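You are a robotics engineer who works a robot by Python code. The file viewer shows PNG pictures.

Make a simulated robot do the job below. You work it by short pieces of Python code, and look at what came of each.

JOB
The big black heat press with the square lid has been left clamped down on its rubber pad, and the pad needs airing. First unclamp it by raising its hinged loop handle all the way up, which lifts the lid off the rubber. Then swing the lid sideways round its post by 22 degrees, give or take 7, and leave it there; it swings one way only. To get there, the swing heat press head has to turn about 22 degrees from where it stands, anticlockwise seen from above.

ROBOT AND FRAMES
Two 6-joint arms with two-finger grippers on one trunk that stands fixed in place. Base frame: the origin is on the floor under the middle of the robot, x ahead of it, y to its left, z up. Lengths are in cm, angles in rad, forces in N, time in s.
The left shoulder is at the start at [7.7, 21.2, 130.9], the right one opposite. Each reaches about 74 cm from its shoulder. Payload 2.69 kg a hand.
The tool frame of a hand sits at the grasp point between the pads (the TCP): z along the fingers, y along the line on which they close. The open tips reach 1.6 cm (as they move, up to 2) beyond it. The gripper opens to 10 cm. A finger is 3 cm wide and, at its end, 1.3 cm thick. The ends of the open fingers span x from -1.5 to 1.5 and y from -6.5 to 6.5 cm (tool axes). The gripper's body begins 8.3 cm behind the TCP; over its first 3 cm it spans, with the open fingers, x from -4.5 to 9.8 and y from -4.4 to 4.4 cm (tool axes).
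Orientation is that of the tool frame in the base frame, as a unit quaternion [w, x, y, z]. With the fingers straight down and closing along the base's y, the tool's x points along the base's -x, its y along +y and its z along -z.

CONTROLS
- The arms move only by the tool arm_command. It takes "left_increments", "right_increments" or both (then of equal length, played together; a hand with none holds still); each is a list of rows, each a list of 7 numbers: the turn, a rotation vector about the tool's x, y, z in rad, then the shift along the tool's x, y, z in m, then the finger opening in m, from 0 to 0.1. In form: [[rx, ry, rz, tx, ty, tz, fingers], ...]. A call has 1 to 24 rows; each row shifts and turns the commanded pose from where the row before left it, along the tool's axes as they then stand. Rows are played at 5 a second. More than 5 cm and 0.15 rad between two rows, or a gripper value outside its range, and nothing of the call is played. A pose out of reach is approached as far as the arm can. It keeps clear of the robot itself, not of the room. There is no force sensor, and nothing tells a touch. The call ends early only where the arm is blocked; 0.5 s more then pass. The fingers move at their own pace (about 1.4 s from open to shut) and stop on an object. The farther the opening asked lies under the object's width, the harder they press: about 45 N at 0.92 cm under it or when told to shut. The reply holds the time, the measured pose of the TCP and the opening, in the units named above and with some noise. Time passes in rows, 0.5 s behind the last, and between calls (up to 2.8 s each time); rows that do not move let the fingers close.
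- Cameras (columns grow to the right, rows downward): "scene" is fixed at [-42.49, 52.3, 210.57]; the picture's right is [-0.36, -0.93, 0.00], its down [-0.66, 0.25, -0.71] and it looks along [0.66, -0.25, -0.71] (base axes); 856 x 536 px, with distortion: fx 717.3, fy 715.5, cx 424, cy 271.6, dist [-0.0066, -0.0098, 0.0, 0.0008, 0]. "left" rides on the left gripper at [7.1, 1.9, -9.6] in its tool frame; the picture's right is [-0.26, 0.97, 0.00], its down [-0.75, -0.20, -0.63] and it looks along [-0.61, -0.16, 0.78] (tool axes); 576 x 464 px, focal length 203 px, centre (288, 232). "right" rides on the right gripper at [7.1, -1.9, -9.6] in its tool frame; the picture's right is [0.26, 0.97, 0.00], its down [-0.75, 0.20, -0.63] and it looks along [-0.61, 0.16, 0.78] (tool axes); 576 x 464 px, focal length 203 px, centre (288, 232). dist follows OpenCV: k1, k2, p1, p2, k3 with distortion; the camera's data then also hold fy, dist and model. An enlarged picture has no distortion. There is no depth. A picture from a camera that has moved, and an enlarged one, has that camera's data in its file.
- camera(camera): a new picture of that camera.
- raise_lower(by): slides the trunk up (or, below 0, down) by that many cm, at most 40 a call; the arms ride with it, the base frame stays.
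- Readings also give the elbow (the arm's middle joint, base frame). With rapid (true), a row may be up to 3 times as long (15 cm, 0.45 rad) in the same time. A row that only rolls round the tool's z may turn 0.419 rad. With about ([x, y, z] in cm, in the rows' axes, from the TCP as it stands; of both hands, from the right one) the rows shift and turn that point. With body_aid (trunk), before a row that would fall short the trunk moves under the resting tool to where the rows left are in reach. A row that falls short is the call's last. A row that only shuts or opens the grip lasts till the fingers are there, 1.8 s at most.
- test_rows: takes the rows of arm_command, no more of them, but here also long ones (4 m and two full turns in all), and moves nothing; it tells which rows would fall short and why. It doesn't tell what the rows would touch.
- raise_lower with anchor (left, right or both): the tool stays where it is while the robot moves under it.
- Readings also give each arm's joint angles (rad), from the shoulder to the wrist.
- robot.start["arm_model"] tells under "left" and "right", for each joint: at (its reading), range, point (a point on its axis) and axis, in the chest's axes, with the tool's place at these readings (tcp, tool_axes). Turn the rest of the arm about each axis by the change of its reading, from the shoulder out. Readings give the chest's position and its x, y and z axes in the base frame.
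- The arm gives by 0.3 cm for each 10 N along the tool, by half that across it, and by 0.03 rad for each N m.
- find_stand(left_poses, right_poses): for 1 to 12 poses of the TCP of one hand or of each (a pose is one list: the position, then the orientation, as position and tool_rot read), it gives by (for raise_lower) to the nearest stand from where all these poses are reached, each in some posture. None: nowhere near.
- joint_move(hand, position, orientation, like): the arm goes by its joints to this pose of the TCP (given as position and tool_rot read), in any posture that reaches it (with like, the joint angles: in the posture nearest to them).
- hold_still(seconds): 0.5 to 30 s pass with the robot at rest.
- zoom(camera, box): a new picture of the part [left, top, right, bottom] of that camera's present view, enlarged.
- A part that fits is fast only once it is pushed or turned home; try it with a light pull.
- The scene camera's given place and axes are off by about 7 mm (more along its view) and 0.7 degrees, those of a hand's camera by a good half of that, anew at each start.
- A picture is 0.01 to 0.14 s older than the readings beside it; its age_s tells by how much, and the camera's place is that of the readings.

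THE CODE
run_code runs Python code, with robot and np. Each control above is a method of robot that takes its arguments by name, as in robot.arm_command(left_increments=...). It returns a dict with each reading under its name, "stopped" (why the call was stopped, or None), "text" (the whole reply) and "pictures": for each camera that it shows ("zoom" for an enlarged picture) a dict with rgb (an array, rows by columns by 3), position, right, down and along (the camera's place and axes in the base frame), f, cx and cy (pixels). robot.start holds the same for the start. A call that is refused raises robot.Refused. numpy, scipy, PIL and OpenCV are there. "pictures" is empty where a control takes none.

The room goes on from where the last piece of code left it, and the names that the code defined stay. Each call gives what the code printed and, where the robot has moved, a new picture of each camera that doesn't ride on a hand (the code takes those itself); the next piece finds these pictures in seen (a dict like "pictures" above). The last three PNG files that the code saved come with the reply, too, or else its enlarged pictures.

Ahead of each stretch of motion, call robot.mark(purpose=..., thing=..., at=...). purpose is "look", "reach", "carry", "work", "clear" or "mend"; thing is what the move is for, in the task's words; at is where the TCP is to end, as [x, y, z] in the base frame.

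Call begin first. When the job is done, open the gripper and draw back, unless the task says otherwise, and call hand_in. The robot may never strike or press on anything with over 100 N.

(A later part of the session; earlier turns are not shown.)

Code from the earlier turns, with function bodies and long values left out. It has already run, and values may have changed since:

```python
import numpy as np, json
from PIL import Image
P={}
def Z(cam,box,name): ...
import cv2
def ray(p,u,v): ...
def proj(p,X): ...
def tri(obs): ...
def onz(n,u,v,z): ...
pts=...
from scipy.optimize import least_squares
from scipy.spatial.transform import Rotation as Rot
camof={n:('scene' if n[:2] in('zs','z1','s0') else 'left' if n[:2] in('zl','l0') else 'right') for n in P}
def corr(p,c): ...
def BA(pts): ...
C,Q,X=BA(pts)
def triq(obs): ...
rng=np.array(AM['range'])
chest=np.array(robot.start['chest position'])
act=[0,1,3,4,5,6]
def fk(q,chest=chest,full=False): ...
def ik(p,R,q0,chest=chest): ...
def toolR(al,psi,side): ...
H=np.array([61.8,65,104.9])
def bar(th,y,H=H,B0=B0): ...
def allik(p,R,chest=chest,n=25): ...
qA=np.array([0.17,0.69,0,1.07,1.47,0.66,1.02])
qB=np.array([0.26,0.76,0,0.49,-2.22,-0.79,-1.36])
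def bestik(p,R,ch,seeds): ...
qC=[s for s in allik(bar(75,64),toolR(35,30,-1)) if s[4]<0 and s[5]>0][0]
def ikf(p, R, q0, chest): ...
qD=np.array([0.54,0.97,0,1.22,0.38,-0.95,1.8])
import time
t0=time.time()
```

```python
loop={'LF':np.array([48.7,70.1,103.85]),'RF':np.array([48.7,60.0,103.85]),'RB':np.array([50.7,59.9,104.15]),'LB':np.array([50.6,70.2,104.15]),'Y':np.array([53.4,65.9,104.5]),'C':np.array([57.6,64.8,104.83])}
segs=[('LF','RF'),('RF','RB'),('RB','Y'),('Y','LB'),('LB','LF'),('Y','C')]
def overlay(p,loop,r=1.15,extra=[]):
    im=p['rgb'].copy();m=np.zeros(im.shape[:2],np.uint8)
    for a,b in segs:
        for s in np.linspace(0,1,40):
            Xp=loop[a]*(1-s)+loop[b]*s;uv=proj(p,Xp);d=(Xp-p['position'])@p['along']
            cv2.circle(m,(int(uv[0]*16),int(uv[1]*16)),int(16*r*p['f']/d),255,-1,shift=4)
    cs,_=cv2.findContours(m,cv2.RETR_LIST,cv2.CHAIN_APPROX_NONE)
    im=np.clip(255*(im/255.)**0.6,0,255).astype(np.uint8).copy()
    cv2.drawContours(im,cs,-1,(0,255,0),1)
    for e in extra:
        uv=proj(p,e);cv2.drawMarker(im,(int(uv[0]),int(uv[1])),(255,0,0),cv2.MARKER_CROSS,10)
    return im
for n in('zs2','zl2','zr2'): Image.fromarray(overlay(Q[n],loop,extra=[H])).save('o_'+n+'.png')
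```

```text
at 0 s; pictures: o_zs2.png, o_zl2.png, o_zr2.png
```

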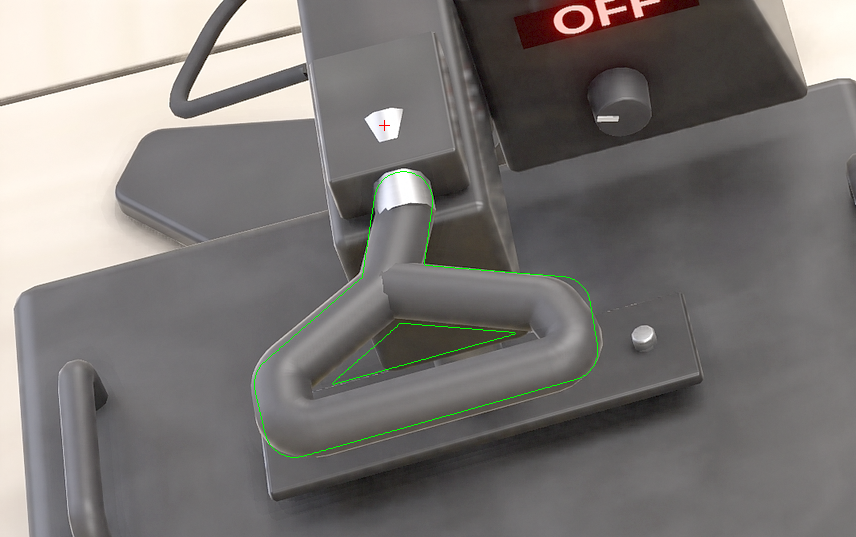

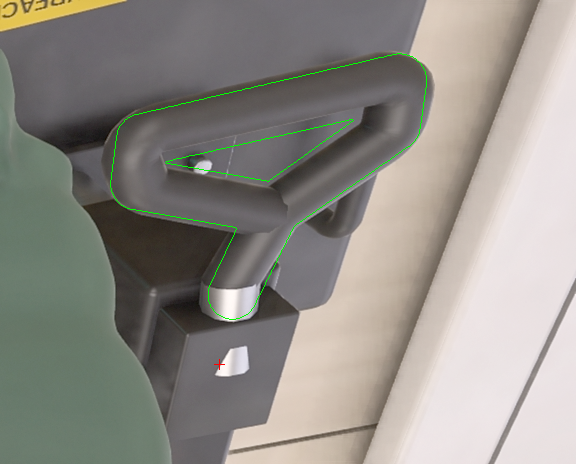

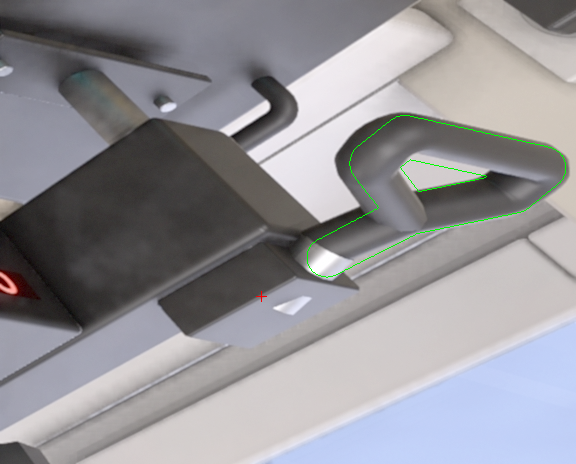

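```python
loop={'LF':np.array([48.55,70.2,103.85]),'RF':np.array([48.55,59.9,103.85]),'RB':np.array([50.6,59.8,104.15]),'LB':np.array([50.6,70.3,104.15]),'Y':np.array([53.5,65.9,104.5]),'C':np.array([57.6,64.8,104.83])}
B0=np.array([48.55,65,103.85])
def clear(phi,psi,y,d,w=2.3,tip=2.0):
    R=toolR(phi+6,psi,-1);p=np.array([48.55,y,103.85])-d*R[:,2]   # loop plane itself is pitched about -6
    R=toolR(phi-6,psi,-1);p=np.array([48.55,y,103.85])-d*R[:,2]
    S=np.vstack([np.linspace(loop[a],loop[b],30) for a,b in segs[1:4]+segs[5:]])
    S=S[S[:,0]>49.8]
    L=(S-p)@R;m=9
    for s in(1,-1):
        lo=np.array([-1.5,min(s*w/2,s*(w/2+1.5)),-7]);hi=np.array([1.5,max(s*w/2,s*(w/2+1.5)),tip])
        m=min(m,np.linalg.norm(np.maximum(0,np.maximum(lo-L,L-hi)),axis=1).min()-1.15)
    return m
for psi in(30,40):
  for y in(64.5,65.5,66.5):
    for d in(0,0.5,0.9):
        print(psi,y,d,[round(clear(phi,psi,y,d),2) for phi in(10,0,-15,-30,-45,-60)])
for dz in(0,-5):
  for psi in(35,40):
    ch=chest+[0,0,dz];q=np.array([0.26,0.76,0,0.7,-1.5,-0.6,-0.6])
    print(dz,psi)
    for th,al in((0,-6),(15,5),(30,15),(45,25),(60,35),(75,43),(90,47),(100,42)):
        R=toolR(al,psi,-1);q,e=ik(bar(th,65.5,H,B0)-0.5*R[:,2],R,q,ch);print('  ',th,al,round(e,2),q)
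```

```text
30 64.5 0 [np.float64(0.35), np.float64(0.7), np.float64(0.31), np.float64(-0.05), np.float64(-0.6), np.float64(-0.42)]
30 64.5 0.5 [np.float64(0.64), np.float64(0.94), np.float64(0.6), np.float64(0.25), np.float64(-0.29), np.float64(-0.42)]
30 64.5 0.9 [np.float64(0.87), np.float64(1.14), np.float64(0.83), np.float64(0.5), np.float64(-0.04), np.float64(-0.41)]
30 65.5 0 [np.float64(0.76), np.float64(1.07), np.float64(0.71), np.float64(0.34), np.float64(-0.19), np.float64(-0.17)]
30 65.5 0.5 [np.float64(1.04), np.float64(1.32), np.float64(1.0), np.float64(0.64), np.float64(0.07), np.float64(-0.01)]
30 65.5 0.9 [np.float64(1.27), np.float64(1.53), np.float64(1.24), np.float64(0.88), np.float64(0.31), np.float64(0.02)]
30 66.5 0 [np.float64(0.66), np.float64(0.89), np.float64(0.64), np.float64(0.34), np.float64(-0.18), np.float64(-0.64)]
30 66.5 0.5 [np.float64(1.13), np.float64(1.33), np.float64(1.12), np.float64(0.84), np.float64(0.31), np.float64(-0.17)]
30 66.5 0.9 [np.float64(1.52), np.float64(1.69), np.float64(1.5), np.float64(1.24), np.float64(0.69), np.float64(0.2)]
40 64.5 0 [np.float64(0.51), np.float64(0.85), np.float64(0.47), np.float64(0.11), np.float64(-0.43), np.float64(-0.32)]
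40 64.5 0.5 [np.float64(0.73), np.float64(1.03), np.float64(0.69), np.float64(0.34), np.float64(-0.23), np.float64(-0.32)]
40 64.5 0.9 [np.float64(0.9), np.float64(1.17), np.float64(0.86), np.float64(0.52), np.float64(-0.03), np.float64(-0.32)]
40 65.5 0 [np.float64(0.92), np.float64(1.22), np.float64(0.88), np.float64(0.49), np.float64(-0.02), np.float64(-0.04)]
40 65.5 0.5 [np.float64(1.14), np.float64(1.41), np.float64(1.1), np.float64(0.72), np.float64(0.16), np.float64(0.11)]
40 65.5 0.9 [np.float64(1.31), np.float64(1.56), np.float64(1.27), np.float64(0.91), np.float64(0.33), np.float64(0.11)]
40 66.5 0 [np.float64(0.5), np.float64(0.82), np.float64(0.45), np.float64(0.12), np.float64(-0.39), np.float64(-0.58)]
40 66.5 0.5 [np.float64(0.98), np.float64(1.25), np.float64(0.94), np.float64(0.61), np.float64(0.08), np.float64(-0.16)]
40 66.5 0.9 [np.float64(1.37), np.float64(1.62), np.float64(1.34), np.float64(1.0), np.float64(0.46), np.float64(0.17)]
0 35
   0 -6 0.0 [ 0.12  0.89  0.    0.72 -2.23 -0.49 -1.43]
   15 5 0.0 [ 0.02  0.97  0.    0.99 -1.61 -0.26 -2.09]
   30 15 1.47 [ 0.03  0.97  0.    1.13 -0.8  -0.24 -3.  ]
   45 25 5.01 [ 0.11  1.02  0.    1.01 -0.88 -0.09 -3.  ]
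   60 35 0.0 [ 0.41  1.25  0.    1.09 -2.46  0.79 -1.44]
   75 43 0.0 [ 0.7   1.16  0.    0.85 -2.54  0.93 -1.71]
   90 47 0.0 [ 1.    1.06  0.    0.47 -2.69  0.87 -1.91]
   100 42 0.11 [ 1.18  1.01  0.    0.1  -2.67  0.58 -2.03]
0 40
   0 -6 0.0 [ 0.13  0.84  0.    0.74 -2.   -0.5  -1.68]
   15 5 0.0 [ 0.04  0.89  0.    1.03 -1.29 -0.36 -2.48]
   30 15 1.98 [ 0.06  0.92  0.    1.13 -0.85 -0.34 -3.  ]
   45 25 5.48 [ 0.14  0.97  0.    1.   -0.94 -0.2  -3.  ]
   60 35 0.0 [ 0.43  1.22  0.    1.15 -2.65  0.86 -1.31]
   75 43 0.0 [ 0.69  1.13  0.    0.92 -2.71  0.97 -1.59]
   90 47 0.0 [ 0.97  1.04  0.    0.56 -2.84  0.9  -1.77]
   100 42 0.11 [ 1.1   1.    0.    0.3  -2.86  0.68 -1.8 ]
-5 35
   0 -6 0.0 [ 0.03  0.97  0.    0.94 -1.88 -0.41 -1.71]
   15 5 0.0 [-0.03  1.02  0.    1.18 -1.02 -0.31 -2.65]
   30 15 2.64 [-0.03  1.09  0.    1.25 -0.68 -0.27 -3.  ]
   45 25 6.24 [ 0.02  1.15  0.    1.14 -0.74 -0.11 -3.  ]
   60 35 0.0 [ 0.48  1.33  0.    1.1  -2.4   0.88 -1.48]
   75 43 0.0 [ 0.79  1.21  0.    0.85 -2.53  1.03 -1.75]
   90 47 0.0 [ 1.11  1.1   0.    0.46 -2.72  0.96 -1.95]
   100 42 0.09 [ 1.28  1.05  0.    0.11 -2.73  0.68 -2.04]
-5 40
   0 -6 0.0 [ 0.05  0.91  0.    0.96 -1.64 -0.45 -2.01]
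   15 5 0.0 [ 0.01  0.95  0.    1.24 -0.83 -0.44 -2.91]
   30 15 3.27 [ 0.    1.04  0.    1.24 -0.74 -0.36 -3.  ]
   45 25 6.81 [ 0.07  1.09  0.    1.13 -0.82 -0.2  -3.  ]
   60 35 0.0 [ 0.49  1.3   0.    1.16 -2.57  0.95 -1.36]
   75 43 0.0 [ 0.78  1.18  0.    0.92 -2.68  1.07 -1.65]
   90 47 0.0 [ 1.07  1.08  0.    0.56 -2.85  0.99 -1.83]
   100 42 0.2 [ 1.17  1.04  0.    0.36 -2.86  0.79 -1.83]
at 0 s; pictures: none, as the robot has not moved
```

```python
POST=np.array([82.3,64.9,0])
def pose(th,al,psi,side,sw=0,back=0,y=65.7,d=0.5):
    R=toolR(al,psi,side);p=bar(th,y,H,B0)-(d+back)*R[:,2]
    S=Rot.from_rotvec([0,0,np.radians(sw)]).as_matrix()
    return POST+S@(p-POST),S@R
def show(side,psi,dz,q,seq):
    print('side',side,'psi',psi,'dz',dz)
    for th,al,sw,back in seq:
        q,e=ik(*pose(th,al,psi,side,sw,back),q,chest+[0,0,dz]);print('  ',th,al,sw,back,round(e,2),q)
seqD=[(0,5,0,9),(0,5,0,0),(15,15,0,0),(30,27,0,0),(45,38,0,0),(60,46,0,0),(75,50,0,0),(90,48,0,0),(90,48,11,0),(90,48,22,0),(90,48,22,8)]
for dz in(0,-8):
    for psi in(40,45): show(1,psi,dz,np.array([0,0.8,0,1.2,-1,-0.5,0.5]),seqD)
seqC=[(0,28,0,9),(0,28,0,0),(15,32,0,0),(30,37,0,0),(45,42,0,0),(60,46,0,0),(75,50,0,0),(90,48,0,0),(90,48,11,0),(90,48,22,0),(90,48,22,8)]
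for dz in(0,-8): show(-1,28,dz,np.array([0,1.2,0,1.2,-2.4,0.5,-1.3]),seqC)
```

```text
side 1 psi 40 dz 0
   0 5 0 9 0.0 [-0.25  0.81  0.    1.39 -1.2  -0.56  0.54]
   0 5 0 0 0.0 [ 0.08  0.87  0.    0.87 -1.66 -0.34  1.03]
   15 15 0 0 0.0 [ 0.05  0.87  0.    1.18 -0.64 -0.42 -0.12]
   30 27 0 0 0.0 [ 0.12  0.95  0.    1.4  -0.07 -0.73 -0.76]
   45 38 0 0 0.0 [ 0.3   0.98  0.    1.39  0.16 -1.   -1.1 ]
   60 46 0 0 0.0 [ 0.54  0.94  0.    1.23  0.19 -1.15 -1.36]
   75 50 0 0 0.0 [ 0.78  0.88  0.    0.96  0.12 -1.14 -1.52]
   90 48 0 0 0.0 [ 0.98  0.81  0.    0.63  0.03 -0.96 -1.54]
   90 48 11 0 0.0 [ 1.01  0.7   0.    0.67 -0.23 -1.14 -1.28]
   90 48 22 0 0.0 [ 1.21  0.57  0.    0.32 -0.49 -1.16 -0.99]
   90 48 22 8 0.0 [ 1.07  0.51  0.    0.9  -0.47 -1.59 -1.14]
side 1 psi 45 dz 0
   0 5 0 9 0.0 [-0.2   0.73  0.    1.42 -1.11 -0.66  0.35]
   0 5 0 0 0.0 [ 0.11  0.81  0.    0.89 -1.44 -0.43  0.75]
   15 15 0 0 0.0 [ 0.08  0.83  0.    1.18 -0.67 -0.53 -0.14]
   30 27 0 0 0.0 [ 0.16  0.9   0.    1.37 -0.2  -0.8  -0.72]
   45 38 0 0 0.0 [ 0.33  0.92  0.    1.36  0.01 -1.03 -1.07]
   60 46 0 0 0.0 [ 0.56  0.89  0.    1.2   0.04 -1.15 -1.31]
   75 50 0 0 0.0 [ 0.78  0.83  0.    0.94 -0.02 -1.13 -1.45]
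   90 48 0 0 0.0 [ 0.98  0.78  0.    0.59 -0.12 -0.93 -1.44]
   90 48 11 0 0.0 [ 1.04  0.66  0.    0.56 -0.37 -1.11 -1.19]
   90 48 22 0 0.43 [ 1.3   0.55  0.    0.06 -0.64 -1.07 -0.84]
   90 48 22 8 0.0 [ 1.13  0.47  0.    0.74 -0.58 -1.55 -1.06]
side 1 psi 40 dz -8
   0 5 0 9 0.0 [-0.33  1.    0.    1.7  -0.77 -0.72  0.24]
   0 5 0 0 0.0 [ 0.01  0.95  0.    1.21 -0.88 -0.43  0.28]
   15 15 0 0 0.0 [ 0.01  1.05  0.    1.47 -0.24 -0.64 -0.37]
   30 27 0 0 0.0 [ 0.13  1.15  0.    1.57  0.15 -0.91 -0.78]
   45 38 0 0 0.0 [ 0.38  1.13  0.    1.49  0.32 -1.16 -1.15]
   60 46 0 0 0.0 [ 0.68  1.04  0.    1.26  0.28 -1.31 -1.44]
   75 50 0 0 0.0 [ 0.95  0.94  0.    0.94  0.15 -1.28 -1.62]
   90 48 0 0 0.0 [ 1.17  0.87  0.    0.57  0.03 -1.07 -1.65]
   90 48 11 0 0.0 [ 1.18  0.75  0.    0.63 -0.21 -1.24 -1.39]
   90 48 22 0 0.0 [ 1.41  0.62  0.    0.19 -0.5  -1.19 -1.08]
   90 48 22 8 0.0 [ 1.27  0.56  0.    0.8  -0.47 -1.64 -1.24]
side 1 psi 45 dz -8
   0 5 0 9 0.0 [-0.24  0.9   0.    1.73 -0.72 -0.84  0.06]
   0 5 0 0 0.0 [ 0.05  0.9   0.    1.24 -0.8  -0.55  0.14]
   15 15 0 0 0.0 [ 0.06  0.99  0.    1.46 -0.31 -0.75 -0.39]
   30 27 0 0 0.0 [ 0.18  1.08  0.    1.55  0.03 -0.99 -0.79]
   45 38 0 0 0.0 [ 0.42  1.06  0.    1.47  0.17 -1.21 -1.13]
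   60 46 0 0 0.0 [ 0.69  0.98  0.    1.25  0.13 -1.32 -1.41]
   75 50 0 0 0.0 [ 0.94  0.9   0.    0.94  0.02 -1.27 -1.57]
   90 48 0 0 0.0 [ 1.15  0.83  0.    0.57 -0.1  -1.05 -1.57]
   90 48 11 0 0.0 [ 1.21  0.71  0.    0.54 -0.35 -1.21 -1.32]
   90 48 22 0 0.51 [ 1.45  0.6   0.    0.07 -0.62 -1.15 -0.98]
   90 48 22 8 0.0 [ 1.31  0.51  0.    0.64 -0.58 -1.59 -1.16]
side -1 psi 28 dz 0
   0 28 0 9 0.63 [-0.38  1.56  0.    1.65 -2.86  0.48 -0.34]
   0 28 0 0 0.0 [ 0.05  1.13  0.    0.99 -2.06  0.23 -1.72]
   15 32 0 0 0.0 [ 0.06  1.25  0.    1.09 -2.15  0.4  -1.56]
   30 37 0 0 0.0 [ 0.15  1.31  0.    1.09 -2.12  0.59 -1.61]
   45 42 0 0 0.0 [ 0.33  1.3   0.    1.01 -2.15  0.79 -1.72]
   60 46 0 0 0.0 [ 0.57  1.24  0.    0.86 -2.26  0.94 -1.86]
   75 50 0 0 0.0 [ 0.86  1.16  0.    0.59 -2.43  0.99 -2.02]
   90 48 0 0 0.12 [ 1.2   1.08  0.    0.06 -2.51  0.74 -2.26]
   90 48 11 0 0.0 [ 0.98  1.02  0.    0.67 -2.81  1.11 -1.65]
   90 48 22 0 2.72 [ 0.94  0.98  0.    0.86 -2.86  1.3  -1.42]
   90 48 22 8 2.18 [ 0.92  1.01  0.    1.24 -2.86  1.65 -1.32]
side -1 psi 28 dz -8
   0 28 0 9 1.86 [-0.54  2.    0.    1.74 -2.86  0.53  0.13]
   0 28 0 0 0.0 [-0.01  1.37  0.    1.18 -2.15  0.38 -1.38]
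   15 32 0 0 0.0 [ 0.03  1.46  0.    1.19 -2.04  0.51 -1.45]
   30 37 0 0 0.0 [ 0.18  1.48  0.    1.14 -1.99  0.71 -1.59]
   45 42 0 0 0.0 [ 0.44  1.42  0.    1.03 -2.09  0.95 -1.74]
   60 46 0 0 0.0 [ 0.74  1.32  0.    0.85 -2.27  1.11 -1.9 ]
   75 50 0 0 0.0 [ 1.07  1.21  0.    0.53 -2.51  1.14 -2.09]
   90 48 0 0 0.53 [ 1.37  1.13  0.    0.09 -2.65  0.88 -2.24]
   90 48 11 0 0.0 [ 1.18  1.06  0.    0.6  -2.86  1.23 -1.74]
   90 48 22 0 3.01 [ 1.09  1.03  0.    0.87 -2.86  1.41 -1.49]
   90 48 22 8 2.71 [ 1.1   1.05  0.    1.18 -2.86  1.74 -1.42]
at 0 s; pictures: none, as the robot has not moved
```

```python
def quat(R):
    x,y,z,w=Rot.from_matrix(R).as_quat();return [float(w),float(x),float(y),float(z)]
def toR(qq): return Rot.from_quat([qq[1],qq[2],qq[3],qq[0]]).as_matrix()
PSI=42
pp,Rp=pose(0,10,PSI,1,0,10)
qp,e=ik(pp,Rp,np.array([-0.25,0.81,0,1.39,-1.2,-0.56,0.54]));print(pp,qp,e)
q0=np.array(robot.start['left_joint angles'])
for s in np.linspace(0,1,15):
    q=q0*(1-s)+qp*s;p,R,js=fk(q,full=True)
    tips=[p+R@np.array([0,k*6.5,1.6]) for k in(1,-1)]
    print(round(s,2),p,R[:,2],'tips',tips[0],tips[1],'elbow',js[3])
show(1,PSI,0,qp,[(0,10,0,10),(0,10,0,5),(0,10,0,0),(7,15,0,0),(15,20,0,0),(30,30,0,0)])
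```

```text
[ 40.87  58.67 105.2 ] [-0.27  0.78  0.    1.55 -0.92 -0.64  0.16] 3.2543527718558885e-14
0.0 [ 24.79  28.99 142.39] [ 0. -0. -1.] tips [ 24.79  35.48 140.78] [ 24.79  22.48 140.81] elbow [  3.67  37.11 154.68]
0.07 [ 29.35  29.7  140.6 ] [ 0.13 -0.13 -0.98] tips [ 28.22  35.78 138.02] [ 30.89  23.22 140.03] elbow [  5.35  39.94 152.76]
0.14 [ 33.71  30.36 138.98] [ 0.26 -0.25 -0.93] tips [ 31.53  35.49 135.28] [ 36.71  24.41 139.69] elbow [  6.85  42.5  150.39]
0.21 [ 37.82  31.14 137.51] [ 0.38 -0.36 -0.85] tips [ 34.81  34.78 132.77] [ 42.05  26.35 139.52] elbow [  8.11  44.75 147.62]
0.29 [ 41.62  32.22 136.12] [ 0.5  -0.43 -0.75] tips [ 38.1   33.89 130.67] [ 46.73  29.17 139.17] elbow [  9.1   46.64 144.5 ]
0.36 [ 45.02  33.74 134.69] [ 0.62 -0.47 -0.63] tips [ 41.42  33.13 129.08] [ 50.58  32.84 138.29] elbow [  9.78  48.14 141.11]
0.43 [ 47.93  35.77 133.1 ] [ 0.73 -0.47 -0.5 ] tips [ 44.73  32.88 127.98] [ 53.45  37.16 136.62] elbow [ 10.12  49.22 137.51]
0.5 [ 50.24  38.32 131.21] [ 0.82 -0.42 -0.38] tips [ 47.88  33.46 127.25] [ 55.23  41.82 133.96] elbow [ 10.14  49.85 133.79]
0.57 [ 51.83  41.32 128.9 ] [ 0.91 -0.33 -0.26] tips [ 50.67  35.13 126.64] [ 55.89  46.45 130.31] elbow [  9.81  50.03 130.01]
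0.64 [ 52.58  44.65 126.08] [ 0.96 -0.2  -0.17] tips [ 52.8   37.97 125.84] [ 55.45  50.69 125.77] elbow [  9.17  49.74 126.27]
0.71 [ 52.38  48.13 122.72] [ 0.99 -0.04 -0.11] tips [ 53.92  41.87 124.53] [ 54.01  54.25 120.55] elbow [  8.23  48.97 122.64]
0.79 [ 51.12  51.52 118.83] [ 0.99  0.14 -0.07] tips [ 53.71  46.54 122.47] [ 51.69  56.95 114.95] elbow [  7.04  47.75 119.19]
0.86 [ 48.77  54.58 114.51] [ 0.94  0.33 -0.07] tips [ 51.91  51.47 119.54] [ 48.66  58.72 109.25] elbow [  5.64  46.08 116.  ]
0.93 [ 45.33  57.04 109.9 ] [ 0.86  0.51 -0.09] tips [ 48.38  56.08 115.78] [ 45.03  59.62 103.73] elbow [  4.08  43.99 113.12]
1.0 [ 40.87  58.67 105.2 ] [ 0.73  0.67 -0.13] tips [ 43.17  59.74 111.4 ] [40.91 59.74 98.6 ] elbow [  2.43  41.5  110.6 ]
side 1 psi 42 dz 0
   0 10 0 10 0.0 [-0.27  0.78  0.    1.55 -0.92 -0.64  0.16]
   0 10 0 5 0.0 [-0.11  0.8   0.    1.28 -1.   -0.51  0.27]
   0 10 0 0 0.0 [ 0.08  0.83  0.    0.94 -1.29 -0.35  0.57]
   7 15 0 0 0.0 [ 0.06  0.83  0.    1.1  -0.79 -0.41  0.  ]
   15 20 0 0 0.0 [ 0.07  0.86  0.    1.26 -0.43 -0.55 -0.4 ]
   30 30 0 0 0.0 [ 0.15  0.93  0.    1.4  -0.06 -0.82 -0.82]
at 0 s; pictures: none, as the robot has not moved
```

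```python
LS=np.vstack([np.linspace(loop[a],loop[b],20) for a,b in segs])
boxes=[([45,46,74],[75.5,84,87.5]),([52,47,87],[68,51,91.5]),([57,61,89],[86,69,106.2]),([70,47,86],[86,62,103])]
def handpts(p,R,w=10):
    L=[[x,k*(w/2+t),zz] for x in(-1.5,1.5) for k in(1,-1) for t in(0,1.5) for zz in np.linspace(-8,2,6)]
    L+=[[x,y,zz] for x in(-4.5,2,9.8) for y in(-4.4,0,4.4) for zz in(-8.3,-11.3,-15)]
    return p+np.array(L)@R.T
def clr(p,R,w=10):
    Hs=handpts(p,R,w)
    a=np.linalg.norm(Hs[:,None]-LS[None],axis=2).min()-1.15
    b=min(np.linalg.norm(np.maximum(0,np.maximum(np.array(lo)-Hs,Hs-np.array(hi))),axis=1).min() for lo,hi in boxes)
    return a,b
for back,up in((10,0),(13,0),(15,0),(15,3),(17,2)):
    pp,Rp=pose(0,10,PSI,1,0,back);pp=pp+[0,0,up]
    qp,e=ik(pp,Rp,qp)
    c=np.array([clr(*fk(q0*(1-s)+qp*s)) for s in np.linspace(0,1,60)])
    print(back,up,pp,qp,round(e,2),c.min(0))
```

```text
10 0 [ 40.87  58.67 105.2 ] [-0.27  0.78  0.    1.55 -0.92 -0.64  0.16] 0.0 [1.19 8.5 ]
13 0 [ 38.67  56.67 105.59] [-0.35  0.76  0.    1.68 -0.91 -0.71  0.13] 0.0 [ 3.63 10.67]
15 0 [ 37.21  55.33 105.85] [-0.41  0.75  0.    1.76 -0.92 -0.75  0.11] 0.0 [ 5.05 11.99]
15 3 [ 37.21  55.33 108.85] [-0.43  0.83  0.    1.88 -0.79 -0.83  0.04] 0.0 [ 6.74 13.55]
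17 2 [ 35.74  53.99 108.11] [-0.47  0.78  0.    1.91 -0.85 -0.83  0.04] 0.0 [ 7.6 14.4]
at 0 s; pictures: none, as the robot has not moved
```

```python
pp,Rp=pose(0,10,PSI,1,0,15);qp,e=ik(pp,Rp,qp)
robot.mark(purpose='reach',thing='loop handle of the heat press',at=[float(v) for v in pose(0,10,PSI,1)[0]])
m=robot.joint_move(hand='left',position=pp.tolist(),orientation=quat(Rp),like=qp.tolist())
print(m['text'])
a=robot.camera(camera='left');P['l1']=a['pictures']['left'];camof['l1']='left'
Q['l1']=corr(P['l1'],C['left'])
Image.fromarray(P['l1']['rgb']).save('l1.png')
uv=proj(Q['l1'],[52,65,104]);print(uv)
Z('left',[int(uv[0]-75),int(uv[1]-60),int(uv[0]+75),int(uv[1]+60)],'zl4');camof['zl4']='left';Q['zl4']=corr(P['zl4'],C['left'])
Image.fromarray(overlay(Q['zl4'],loop,extra=[H,X['blkFL'],X['blkFR'],X['blkFRb']])).save('o.png')
```

```text
t: 3.6
left_position: [37.16, 55.38, 105.83]
left_tool_rot: [0.231, 0.343, 0.667, 0.62]
left_grip_width: 10.02
left_joint angles: [-0.408, 0.747, 0.0, 1.752, -0.935, -0.742, 0.126]
left_elbow: [-1.63, 40.56, 110.88]
right_position: [27.06, -28.73, 135.02]
right_tool_rot: [0.0, 0.0, 1.0, 0.0]
right_grip_width: 10.02
right_joint angles: [0.284, 2.456, 0.0, 1.906, -0.646, 1.578, -2.848]
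right_elbow: [5.54, -39.27, 153.35]
trunk travel left (down, up): [-86.6, 7.4]
chest position: [0.01, 0.06, 130.74]
chest axes: [[1.0, 0.0, -0.0001], [0.0, 1.0, -0.0001], [0.0001, 0.0001, 1.0]]
[296.45 162.71]
zl4 (464, 576, 3) 3.84 times; it has an f, cx and cy of its own
at 4 s; pictures: scene, l1.png, zl4.png, o.png
```

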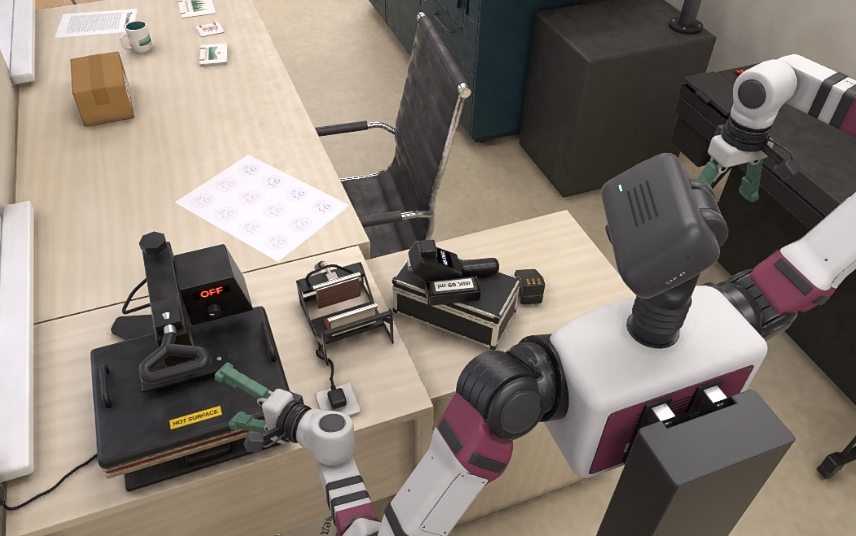

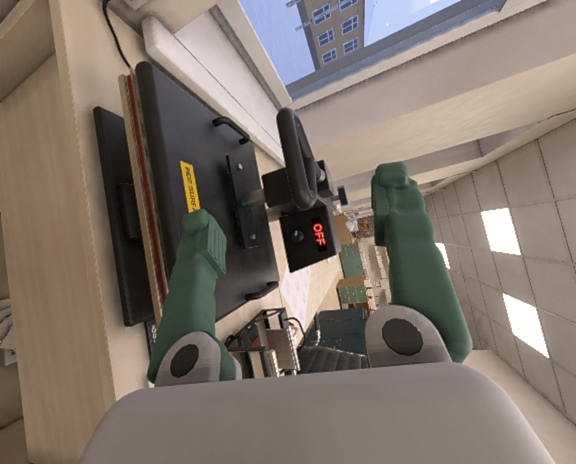

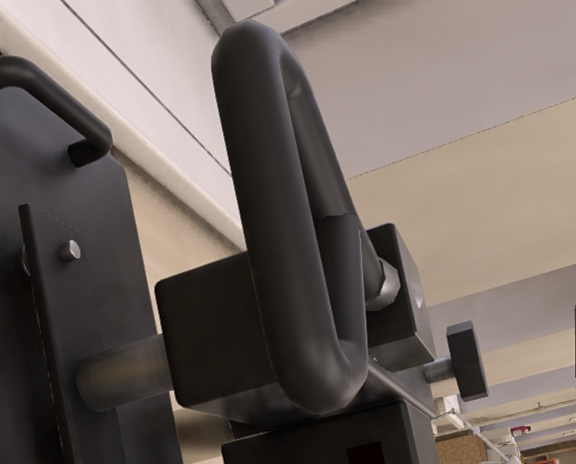

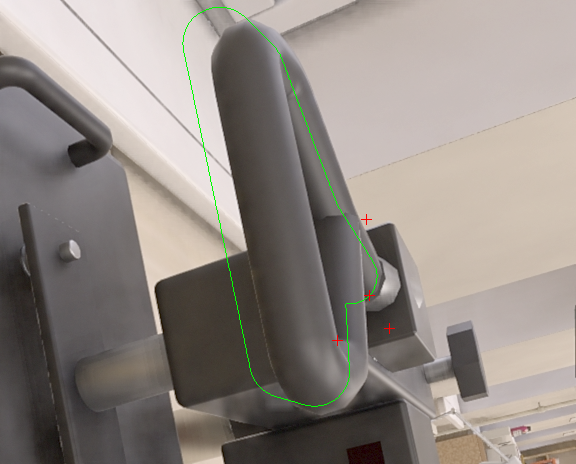

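```python
Z('left',[120,50,300,230],'zl5');camof['zl5']='left'
Z('left',[200,180,360,320],'zl6');camof['zl6']='left'
Z('scene',[200,330,330,460],'zs4');camof['zs4']='scene'
```

```text
zl5 (464, 576, 3) 2.58 times; it has an f, cx and cy of its own
zl6 (464, 576, 3) 3.31 times; it has an f, cx and cy of its own
zs4 (537, 856, 3) 4.11 times; it has an f, cx and cy of its own
at 4 s; pictures: zl5.png, zl6.png, zs4.png
```

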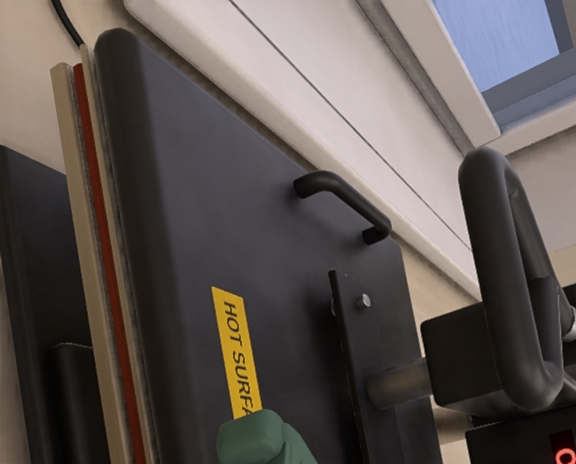

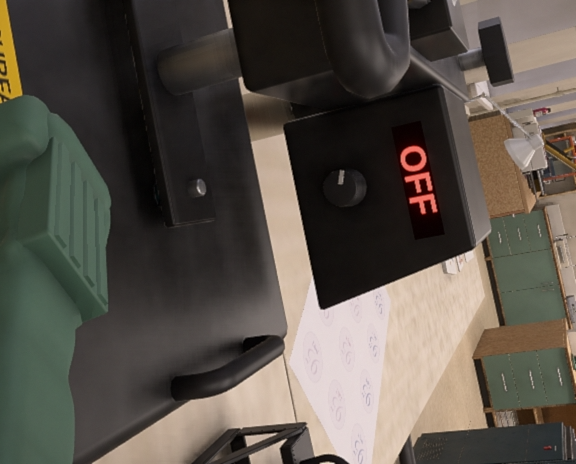

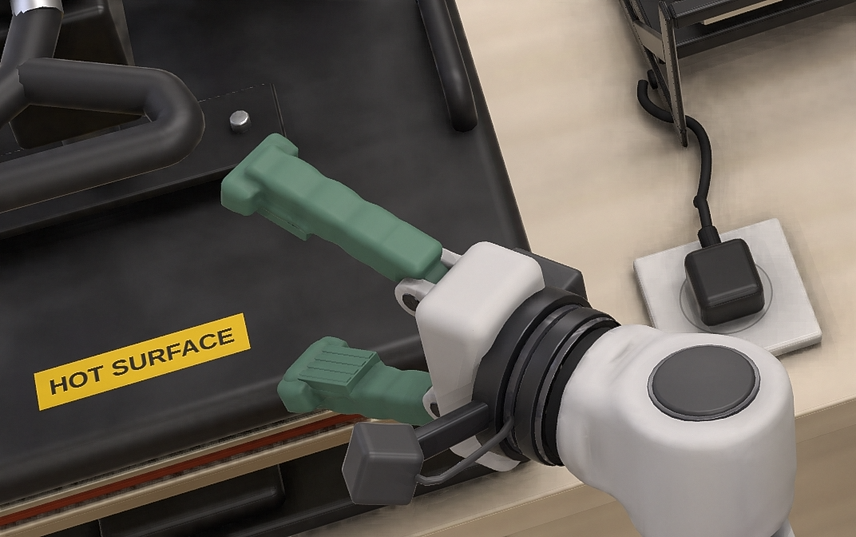

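```python
pts['lab FL']+=[('zl5',211,286),('zs4',39,410)]
pts['lab BL']+=[('zl5',243,298),('zs4',34,374)]
pts['lab FR']+=[('zs4',250,348)]
pts['lab BR']+=[('zs4',243,313)]
pts['screwL']+=[('zl4',73,250)]
pts['screwR']=[('zs4',239,118),('zr',270,208),('zl6',200,187)]
pts['blkFL']+=[('zl4',394,224)]
pts['blkFR']+=[('zl4',417,331)]
pts['blkBR']=[('zs2',435,32),('zr2',190,337),('zl4',434,359)]
pts['knob']+=[('zl4',480,359)]
pts['ctlBR']=[('zs',643,266),('zl6',322,308)]
pts['ctlBL']=[('zs',462,312),('zl6',284,125)]
pts['ctlTR']=[('zs',587,171),('zl6',476,246)]
pts['papN']+=[('zl6',290,360)]
pts.pop('inkBR',None)
C,Q,X=BA(pts)
obsL={'LF':[('zs2',295,425),('zl2',405,80),('zr2',545,168),('zl4',243,62)],'RF':[('zs2',568,358),('zl2',140,135),('zr2',398,140),('zl4',311,368)],
 'RB':[('zs2',560,308),('zl2',135,183),('zr2',365,172)],'LB':[('zs2',283,380),('zl2',400,125),('zr2',520,190)],
 'Y':[('zs2',390,293),('zl2',280,210),('zr2',410,210)],'C':[('zs2',404,200),('zl2',230,295),('zr2',325,258)]}
for k,o in obsL.items(): print(k,*triq(o))
loop={k:triq(o)[0] for k,o in obsL.items()}
for n in('zs2','zl2','zl4'): Image.fromarray(overlay(Q[n],loop)).save('o_'+n+'.png')
```

```text
lab FL [48.21 69.17 88.12] [0.5, 0.8, 0.9, 1.5, 0.8]
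lab BL [50.3  69.15 88.23] [2.5, 1.3, 0.4, 0.9, 0.5]
lab FR [48.24 59.23 87.97] [0.7, 1.6, 0.8, 0.8]
lab BR [50.35 59.19 88.09] [0.9, 0.6, 0.5, 0.4]
mark [ 60.48  64.06 106.85] [0.4, 0.8, 0.8]
knob [ 81.64  63.97 108.24] [0.1, 1.8, 1.2]
screwR [60.32 57.16 90.67] [0.1, 0.7, 0.3]
screwL [60.22 71.15 90.76] [1.1, 0.8, 0.8]
lidFL [45.55 82.98 87.06] [1.0, 1.3, 0.8]
lidFR [45.17 45.57 86.71] [1.2, 0.6, 1.3]
lidBR [74.86 45.38 86.81] [0.9, 0.0, 1.1]
lidBL [74.62 82.52 88.13] [0.3, 0.3]
papN [100.9   37.58  75.59] [1.6, 0.6, 0.3, 1.3]
papL [135.94  59.99  75.88] [0.0, 0.1]
papF [152.24  35.2   75.31] [0.6, 0.8, 0.6]
papR [117.02  12.79  75.39] [0.1, 0.1]
sockFR [47.19 31.3  75.88] [0.8, 0.4, 1.1]
sockFL [47.31 39.53 75.81] [0.7, 0.3, 1.0]
sockBR [55.25 31.11 75.94] [0.6, 0.4, 0.7]
inkFL [64.82  6.63 87.76] [1.0, 0.9, 0.3]
blkFL [ 58.33  66.4  106.76] [0.9, 1.4, 1.4, 1.2]
blkFR [ 58.32  61.69 106.71] [1.9, 0.7, 2.5, 1.9]
blkBR [ 64.86  61.61 106.8 ] [1.1, 2.0, 3.2]
blkBL [ 64.94  66.44 106.84] [0.6, 1.4, 0.8]
blkFRb [ 58.13  61.74 104.48] [1.0, 2.4, 2.6]
ctlBR [69.29 47.92 93.14] [0.6, 0.5]
ctlBL [69.72 60.94 92.93] [1.2, 1.3]
ctlTR [ 68.9   50.21 104.25] [1.1, 1.0]
scene [0.4  0.09 1.49] [ 0.01  0.35 -0.2 ]
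left [-0.01  0.   -0.3 ] [-0.5  -0.05  0.42]
right [0.   0.07 0.13] [-0.3  -0.24 -0.29]
LF [ 48.66  69.36 104.51] [0.11, 0.18, 0.12, 0.26]
RF [ 48.66  59.36 104.37] [0.19, 0.14, 0.33, 0.03]
RB [ 50.77  59.24 104.89] [0.21, 0.18, 0.39]
LB [ 50.33  69.37 105.13] [0.13, 0.1, 0.22]
Y [ 53.18  65.19 105.27] [0.08, 0.22, 0.19]
C [ 57.4   63.98 105.64] [0.02, 0.03, 0.05]
at 4 s; pictures: o_zs2.png, o_zl2.png, o_zl4.png
```

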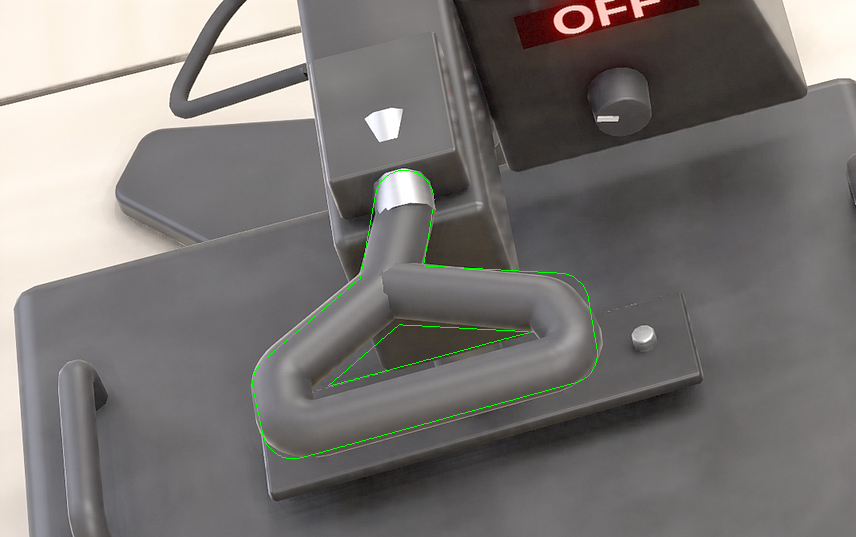

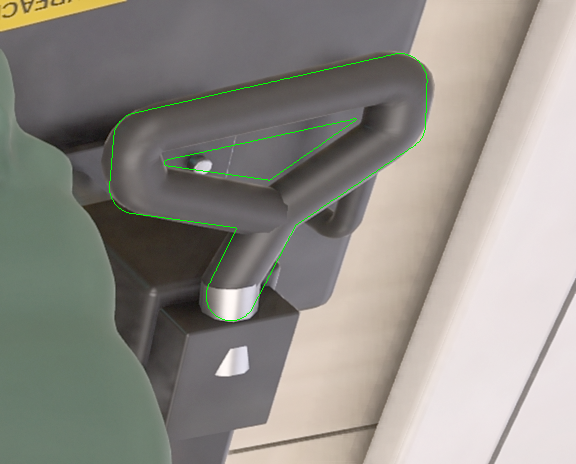

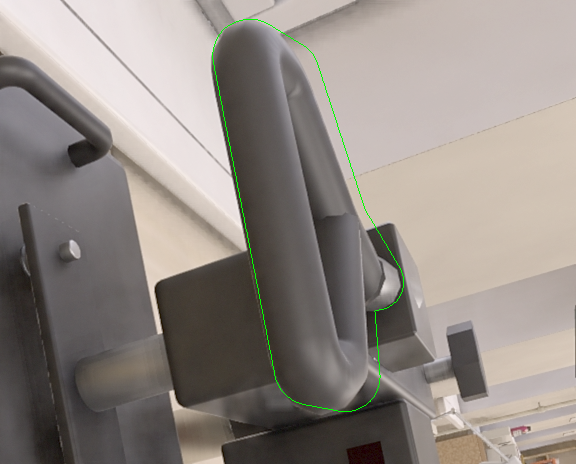

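```python
B0=np.array([48.55,64.3,104.5]);H=np.array([61.6,64.1,105.7]);POST=np.array([81.7,64.0,0])
GY=65.0;GD=0.3
def pose(th,al,sw=0,back=0,psi=None):
    R=toolR(al,PSI if psi is None else psi,1);p=bar(th,GY,H,B0)-(GD+back)*R[:,2]
    S=Rot.from_rotvec([0,0,np.radians(sw)]).as_matrix()
    return POST+S@(p-POST),S@R
cmd=(pp.copy(),Rp.copy())
def rows(poses,grips,start=None):
    p,R=cmd if start is None else start;out=[]
    for (p2,R2),g in zip(poses,np.broadcast_to(grips,len(poses))):
        out.append([float(v) for v in np.r_[Rot.from_matrix(R.T@R2).as_rotvec(),R.T@(p2-p)/100,g/100]]);p,R=p2,R2
    return out
def go(poses,grips,**k):
    global cmd,m
    m=robot.arm_command(left_increments=rows(poses,grips),**k);cmd=poses[-1]
    p=np.array(m['left_position']);R=toR(m['left_tool_rot'])
    print('t',m['t'],'stopped',m['stopped'],'pos',p,'err',p-cmd[0],'rot err deg',np.degrees(Rot.from_matrix(R@cmd[1].T).as_rotvec()),'grip',m['left_grip_width'],'q',m['left_joint angles'],'chest',m['chest position'])
    return m
def ease(n): 
    s=np.linspace(0,1,n+1)[1:];return s*s*(3-2*s)
pg,Rg=pose(0,10)
path=[(pp+(pg-pp)*s,Rg) for s in ease(10)]
gr=np.interp(np.arange(10),[0,7],[9.3,4.8])
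print(robot.test_rows(left_increments=rows(path,gr))['text'])
robot.mark(purpose='reach',thing='loop handle of the heat press',at=pg.tolist())
go(path,gr)
def snap(name,cam='left',box=None):
    if box is None:
        P[name]=robot.camera(camera=cam)['pictures'][cam]
    else:
        P[name]=robot.zoom(camera=cam,box=[int(v) for v in box])['pictures']['zoom']
    camof[name]=cam;Q[name]=corr(P[name],C[cam]);Image.fromarray(P[name]['rgb']).save(name+'.png');return Q[name]
snap('l2');snap('zs5','scene',[120,290,270,430])
Image.fromarray(overlay(Q['l2'],loop)).save('o.png')
```

```text
every row is in reach
t 5.9 stopped None pos [ 48.43  64.71 104.61] err [ 0.1  -0.09  0.07] rot err deg [-0.1   0.17 -0.1 ] grip 4.77 q [0.073, 0.82, 0.0, 0.997, -1.166, -0.372, 0.429] chest [0.03, 0.07, 130.74]
at 6 s; pictures: scene, l2.png, zs5.png, o.png
```

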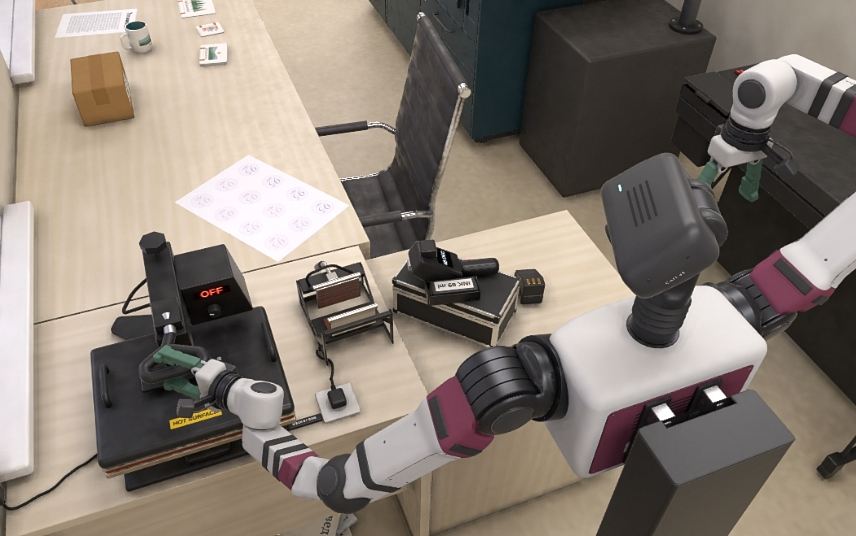

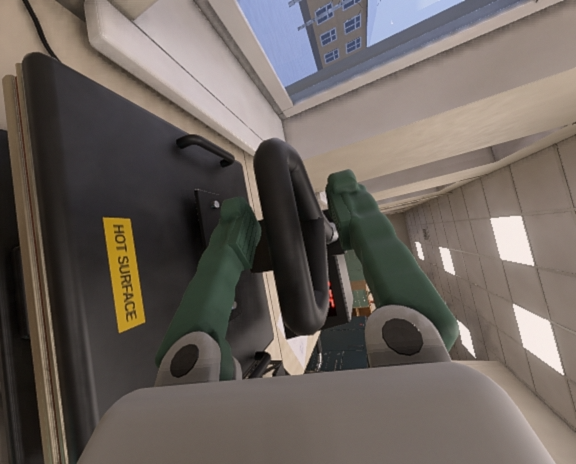

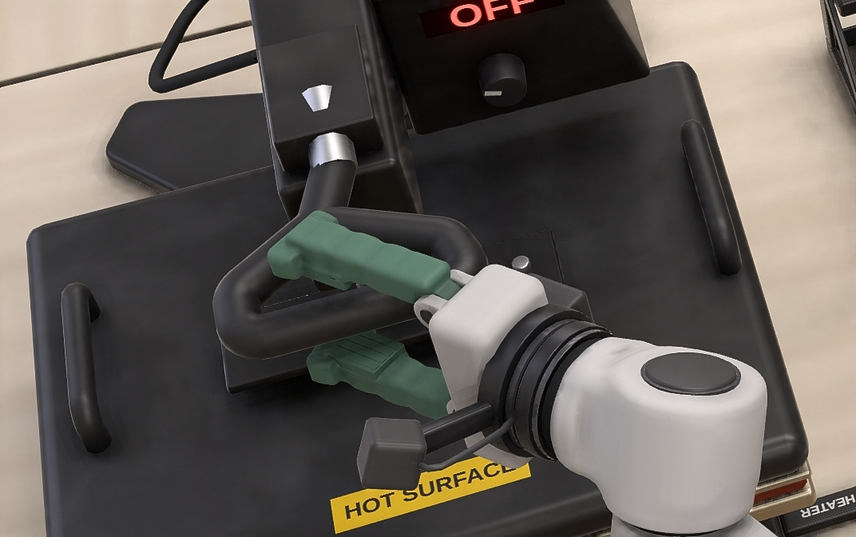

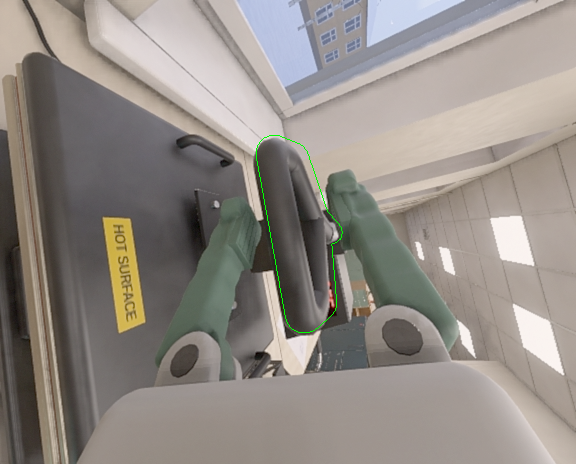

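```python
robot.mark(purpose='reach',thing='loop handle of the heat press',at=pg.tolist())
go([cmd],[1.6])
def alpha(th): return float(np.interp(th,[0,15,30,45,60,75,90,100],[10,21,31,40,46,49,48,42]))
if 1.9<m['left_grip_width']<2.8:
    ths=20*ease(8)
    path=[pose(t,alpha(t)) for t in ths]
    robot.mark(purpose='work',thing='loop handle of the heat press',at=path[-1][0].tolist())
    go(path,1.6)
snap('l3');snap('zs6','scene',[120,280,270,420]);snap('zr6','right',[496,255,576,335])
```

```text
t 7.1 stopped None pos [ 48.33  64.79 104.02] err [-0.   -0.01 -0.52] rot err deg [-0.6   0.4   0.13] grip 2.07 q [0.073, 0.817, 0.0, 0.991, -1.171, -0.368, 0.436] chest [0.13, 0.2, 130.78]
t 9.2 stopped None pos [ 48.62  65.01 108.43] err [-0.1   0.21 -0.7 ] rot err deg [-0.76  0.52  0.34] grip 2.04 q [0.086, 0.883, 0.0, 1.368, -0.234, -0.696, -0.62] chest [0.17, 0.22, 130.79]
at 9 s; pictures: scene, l3.png, zs6.png, zr6.png
```

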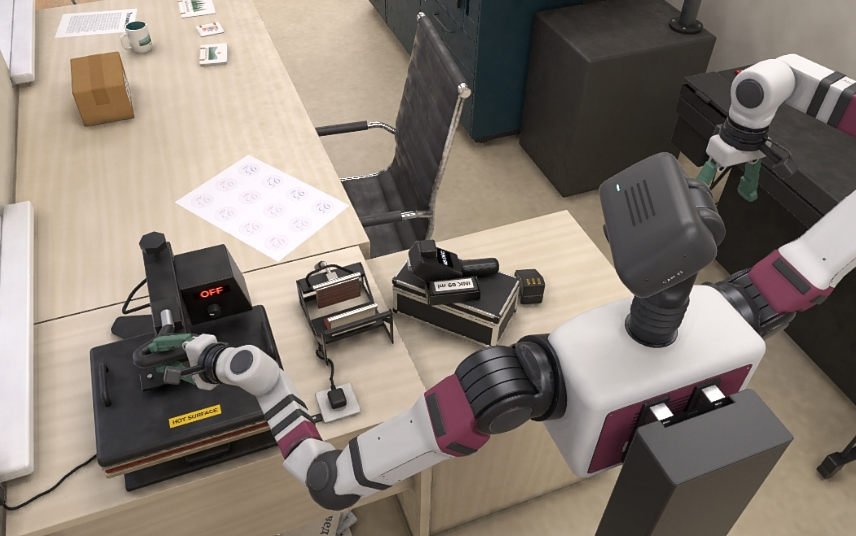

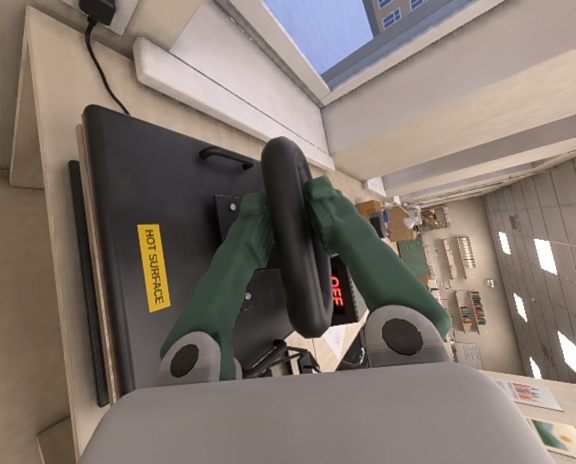

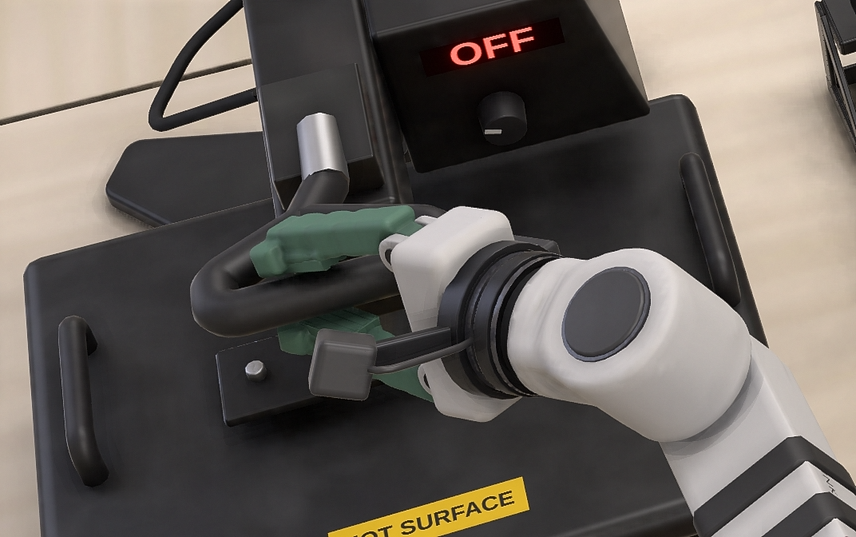

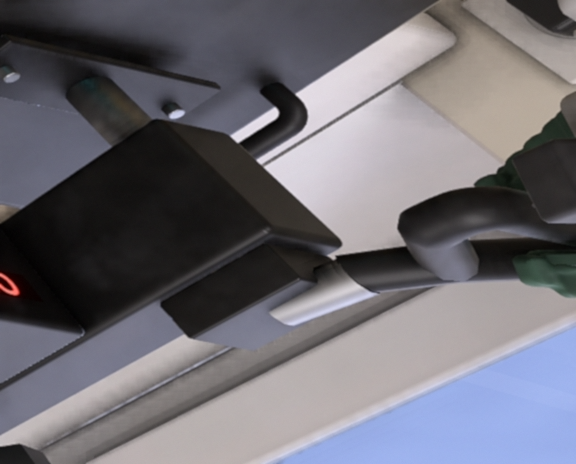

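```python
B0=np.array([48.55,64.3,104.05]);H=np.array([61.6,64.1,105.35])
def polar(p,R):
    b=np.array(p)+GD*R[:,2];v=b-H;v0=B0-H
    return np.degrees(np.arctan2(v[2],-v[0])-np.arctan2(v0[2],-v0[0])),np.hypot(v[0],v[2])
def state():
    a=polar(m['left_position'],toR(m['left_tool_rot']));c=polar(*cmd)
    print('  theta %.1f r %.2f | cmd %.1f r %.2f | lag cm %.2f'%(a[0],a[1],c[0],c[1],np.radians(c[0]-a[0])*13.1));return a,c
a,c=state()
def alpha(th): return float(np.interp(th,[0,22,35,47,60,75,90,100],[10,24.3,34,41,46,49,48,42]))
ths=c[0]+(47-c[0])*ease(9)
path=[pose(t,alpha(t)) for t in ths]
robot.mark(purpose='work',thing='loop handle of the heat press',at=path[-1][0].tolist())
go(path,1.6);state()
snap('l4');snap('zs7','scene',[120,260,270,400]);snap('zr7','right',[496,265,576,345])
```

```text
theta 18.8 r 13.12 | cmd 21.9 r 13.20 | lag cm 0.70
t 11.2 stopped None pos [ 51.26  64.95 113.57] err [-0.32  0.15 -0.58] rot err deg [-0.68  0.36  0.66] grip 1.9 q [0.34, 0.951, 0.0, 1.395, 0.117, -1.096, -1.143] chest [0.01, 0.05, 130.72]
  theta 44.1 r 12.99 | cmd 47.0 r 13.11 | lag cm 0.66
at 11 s; pictures: scene, l4.png, zs7.png, zr7.png
```

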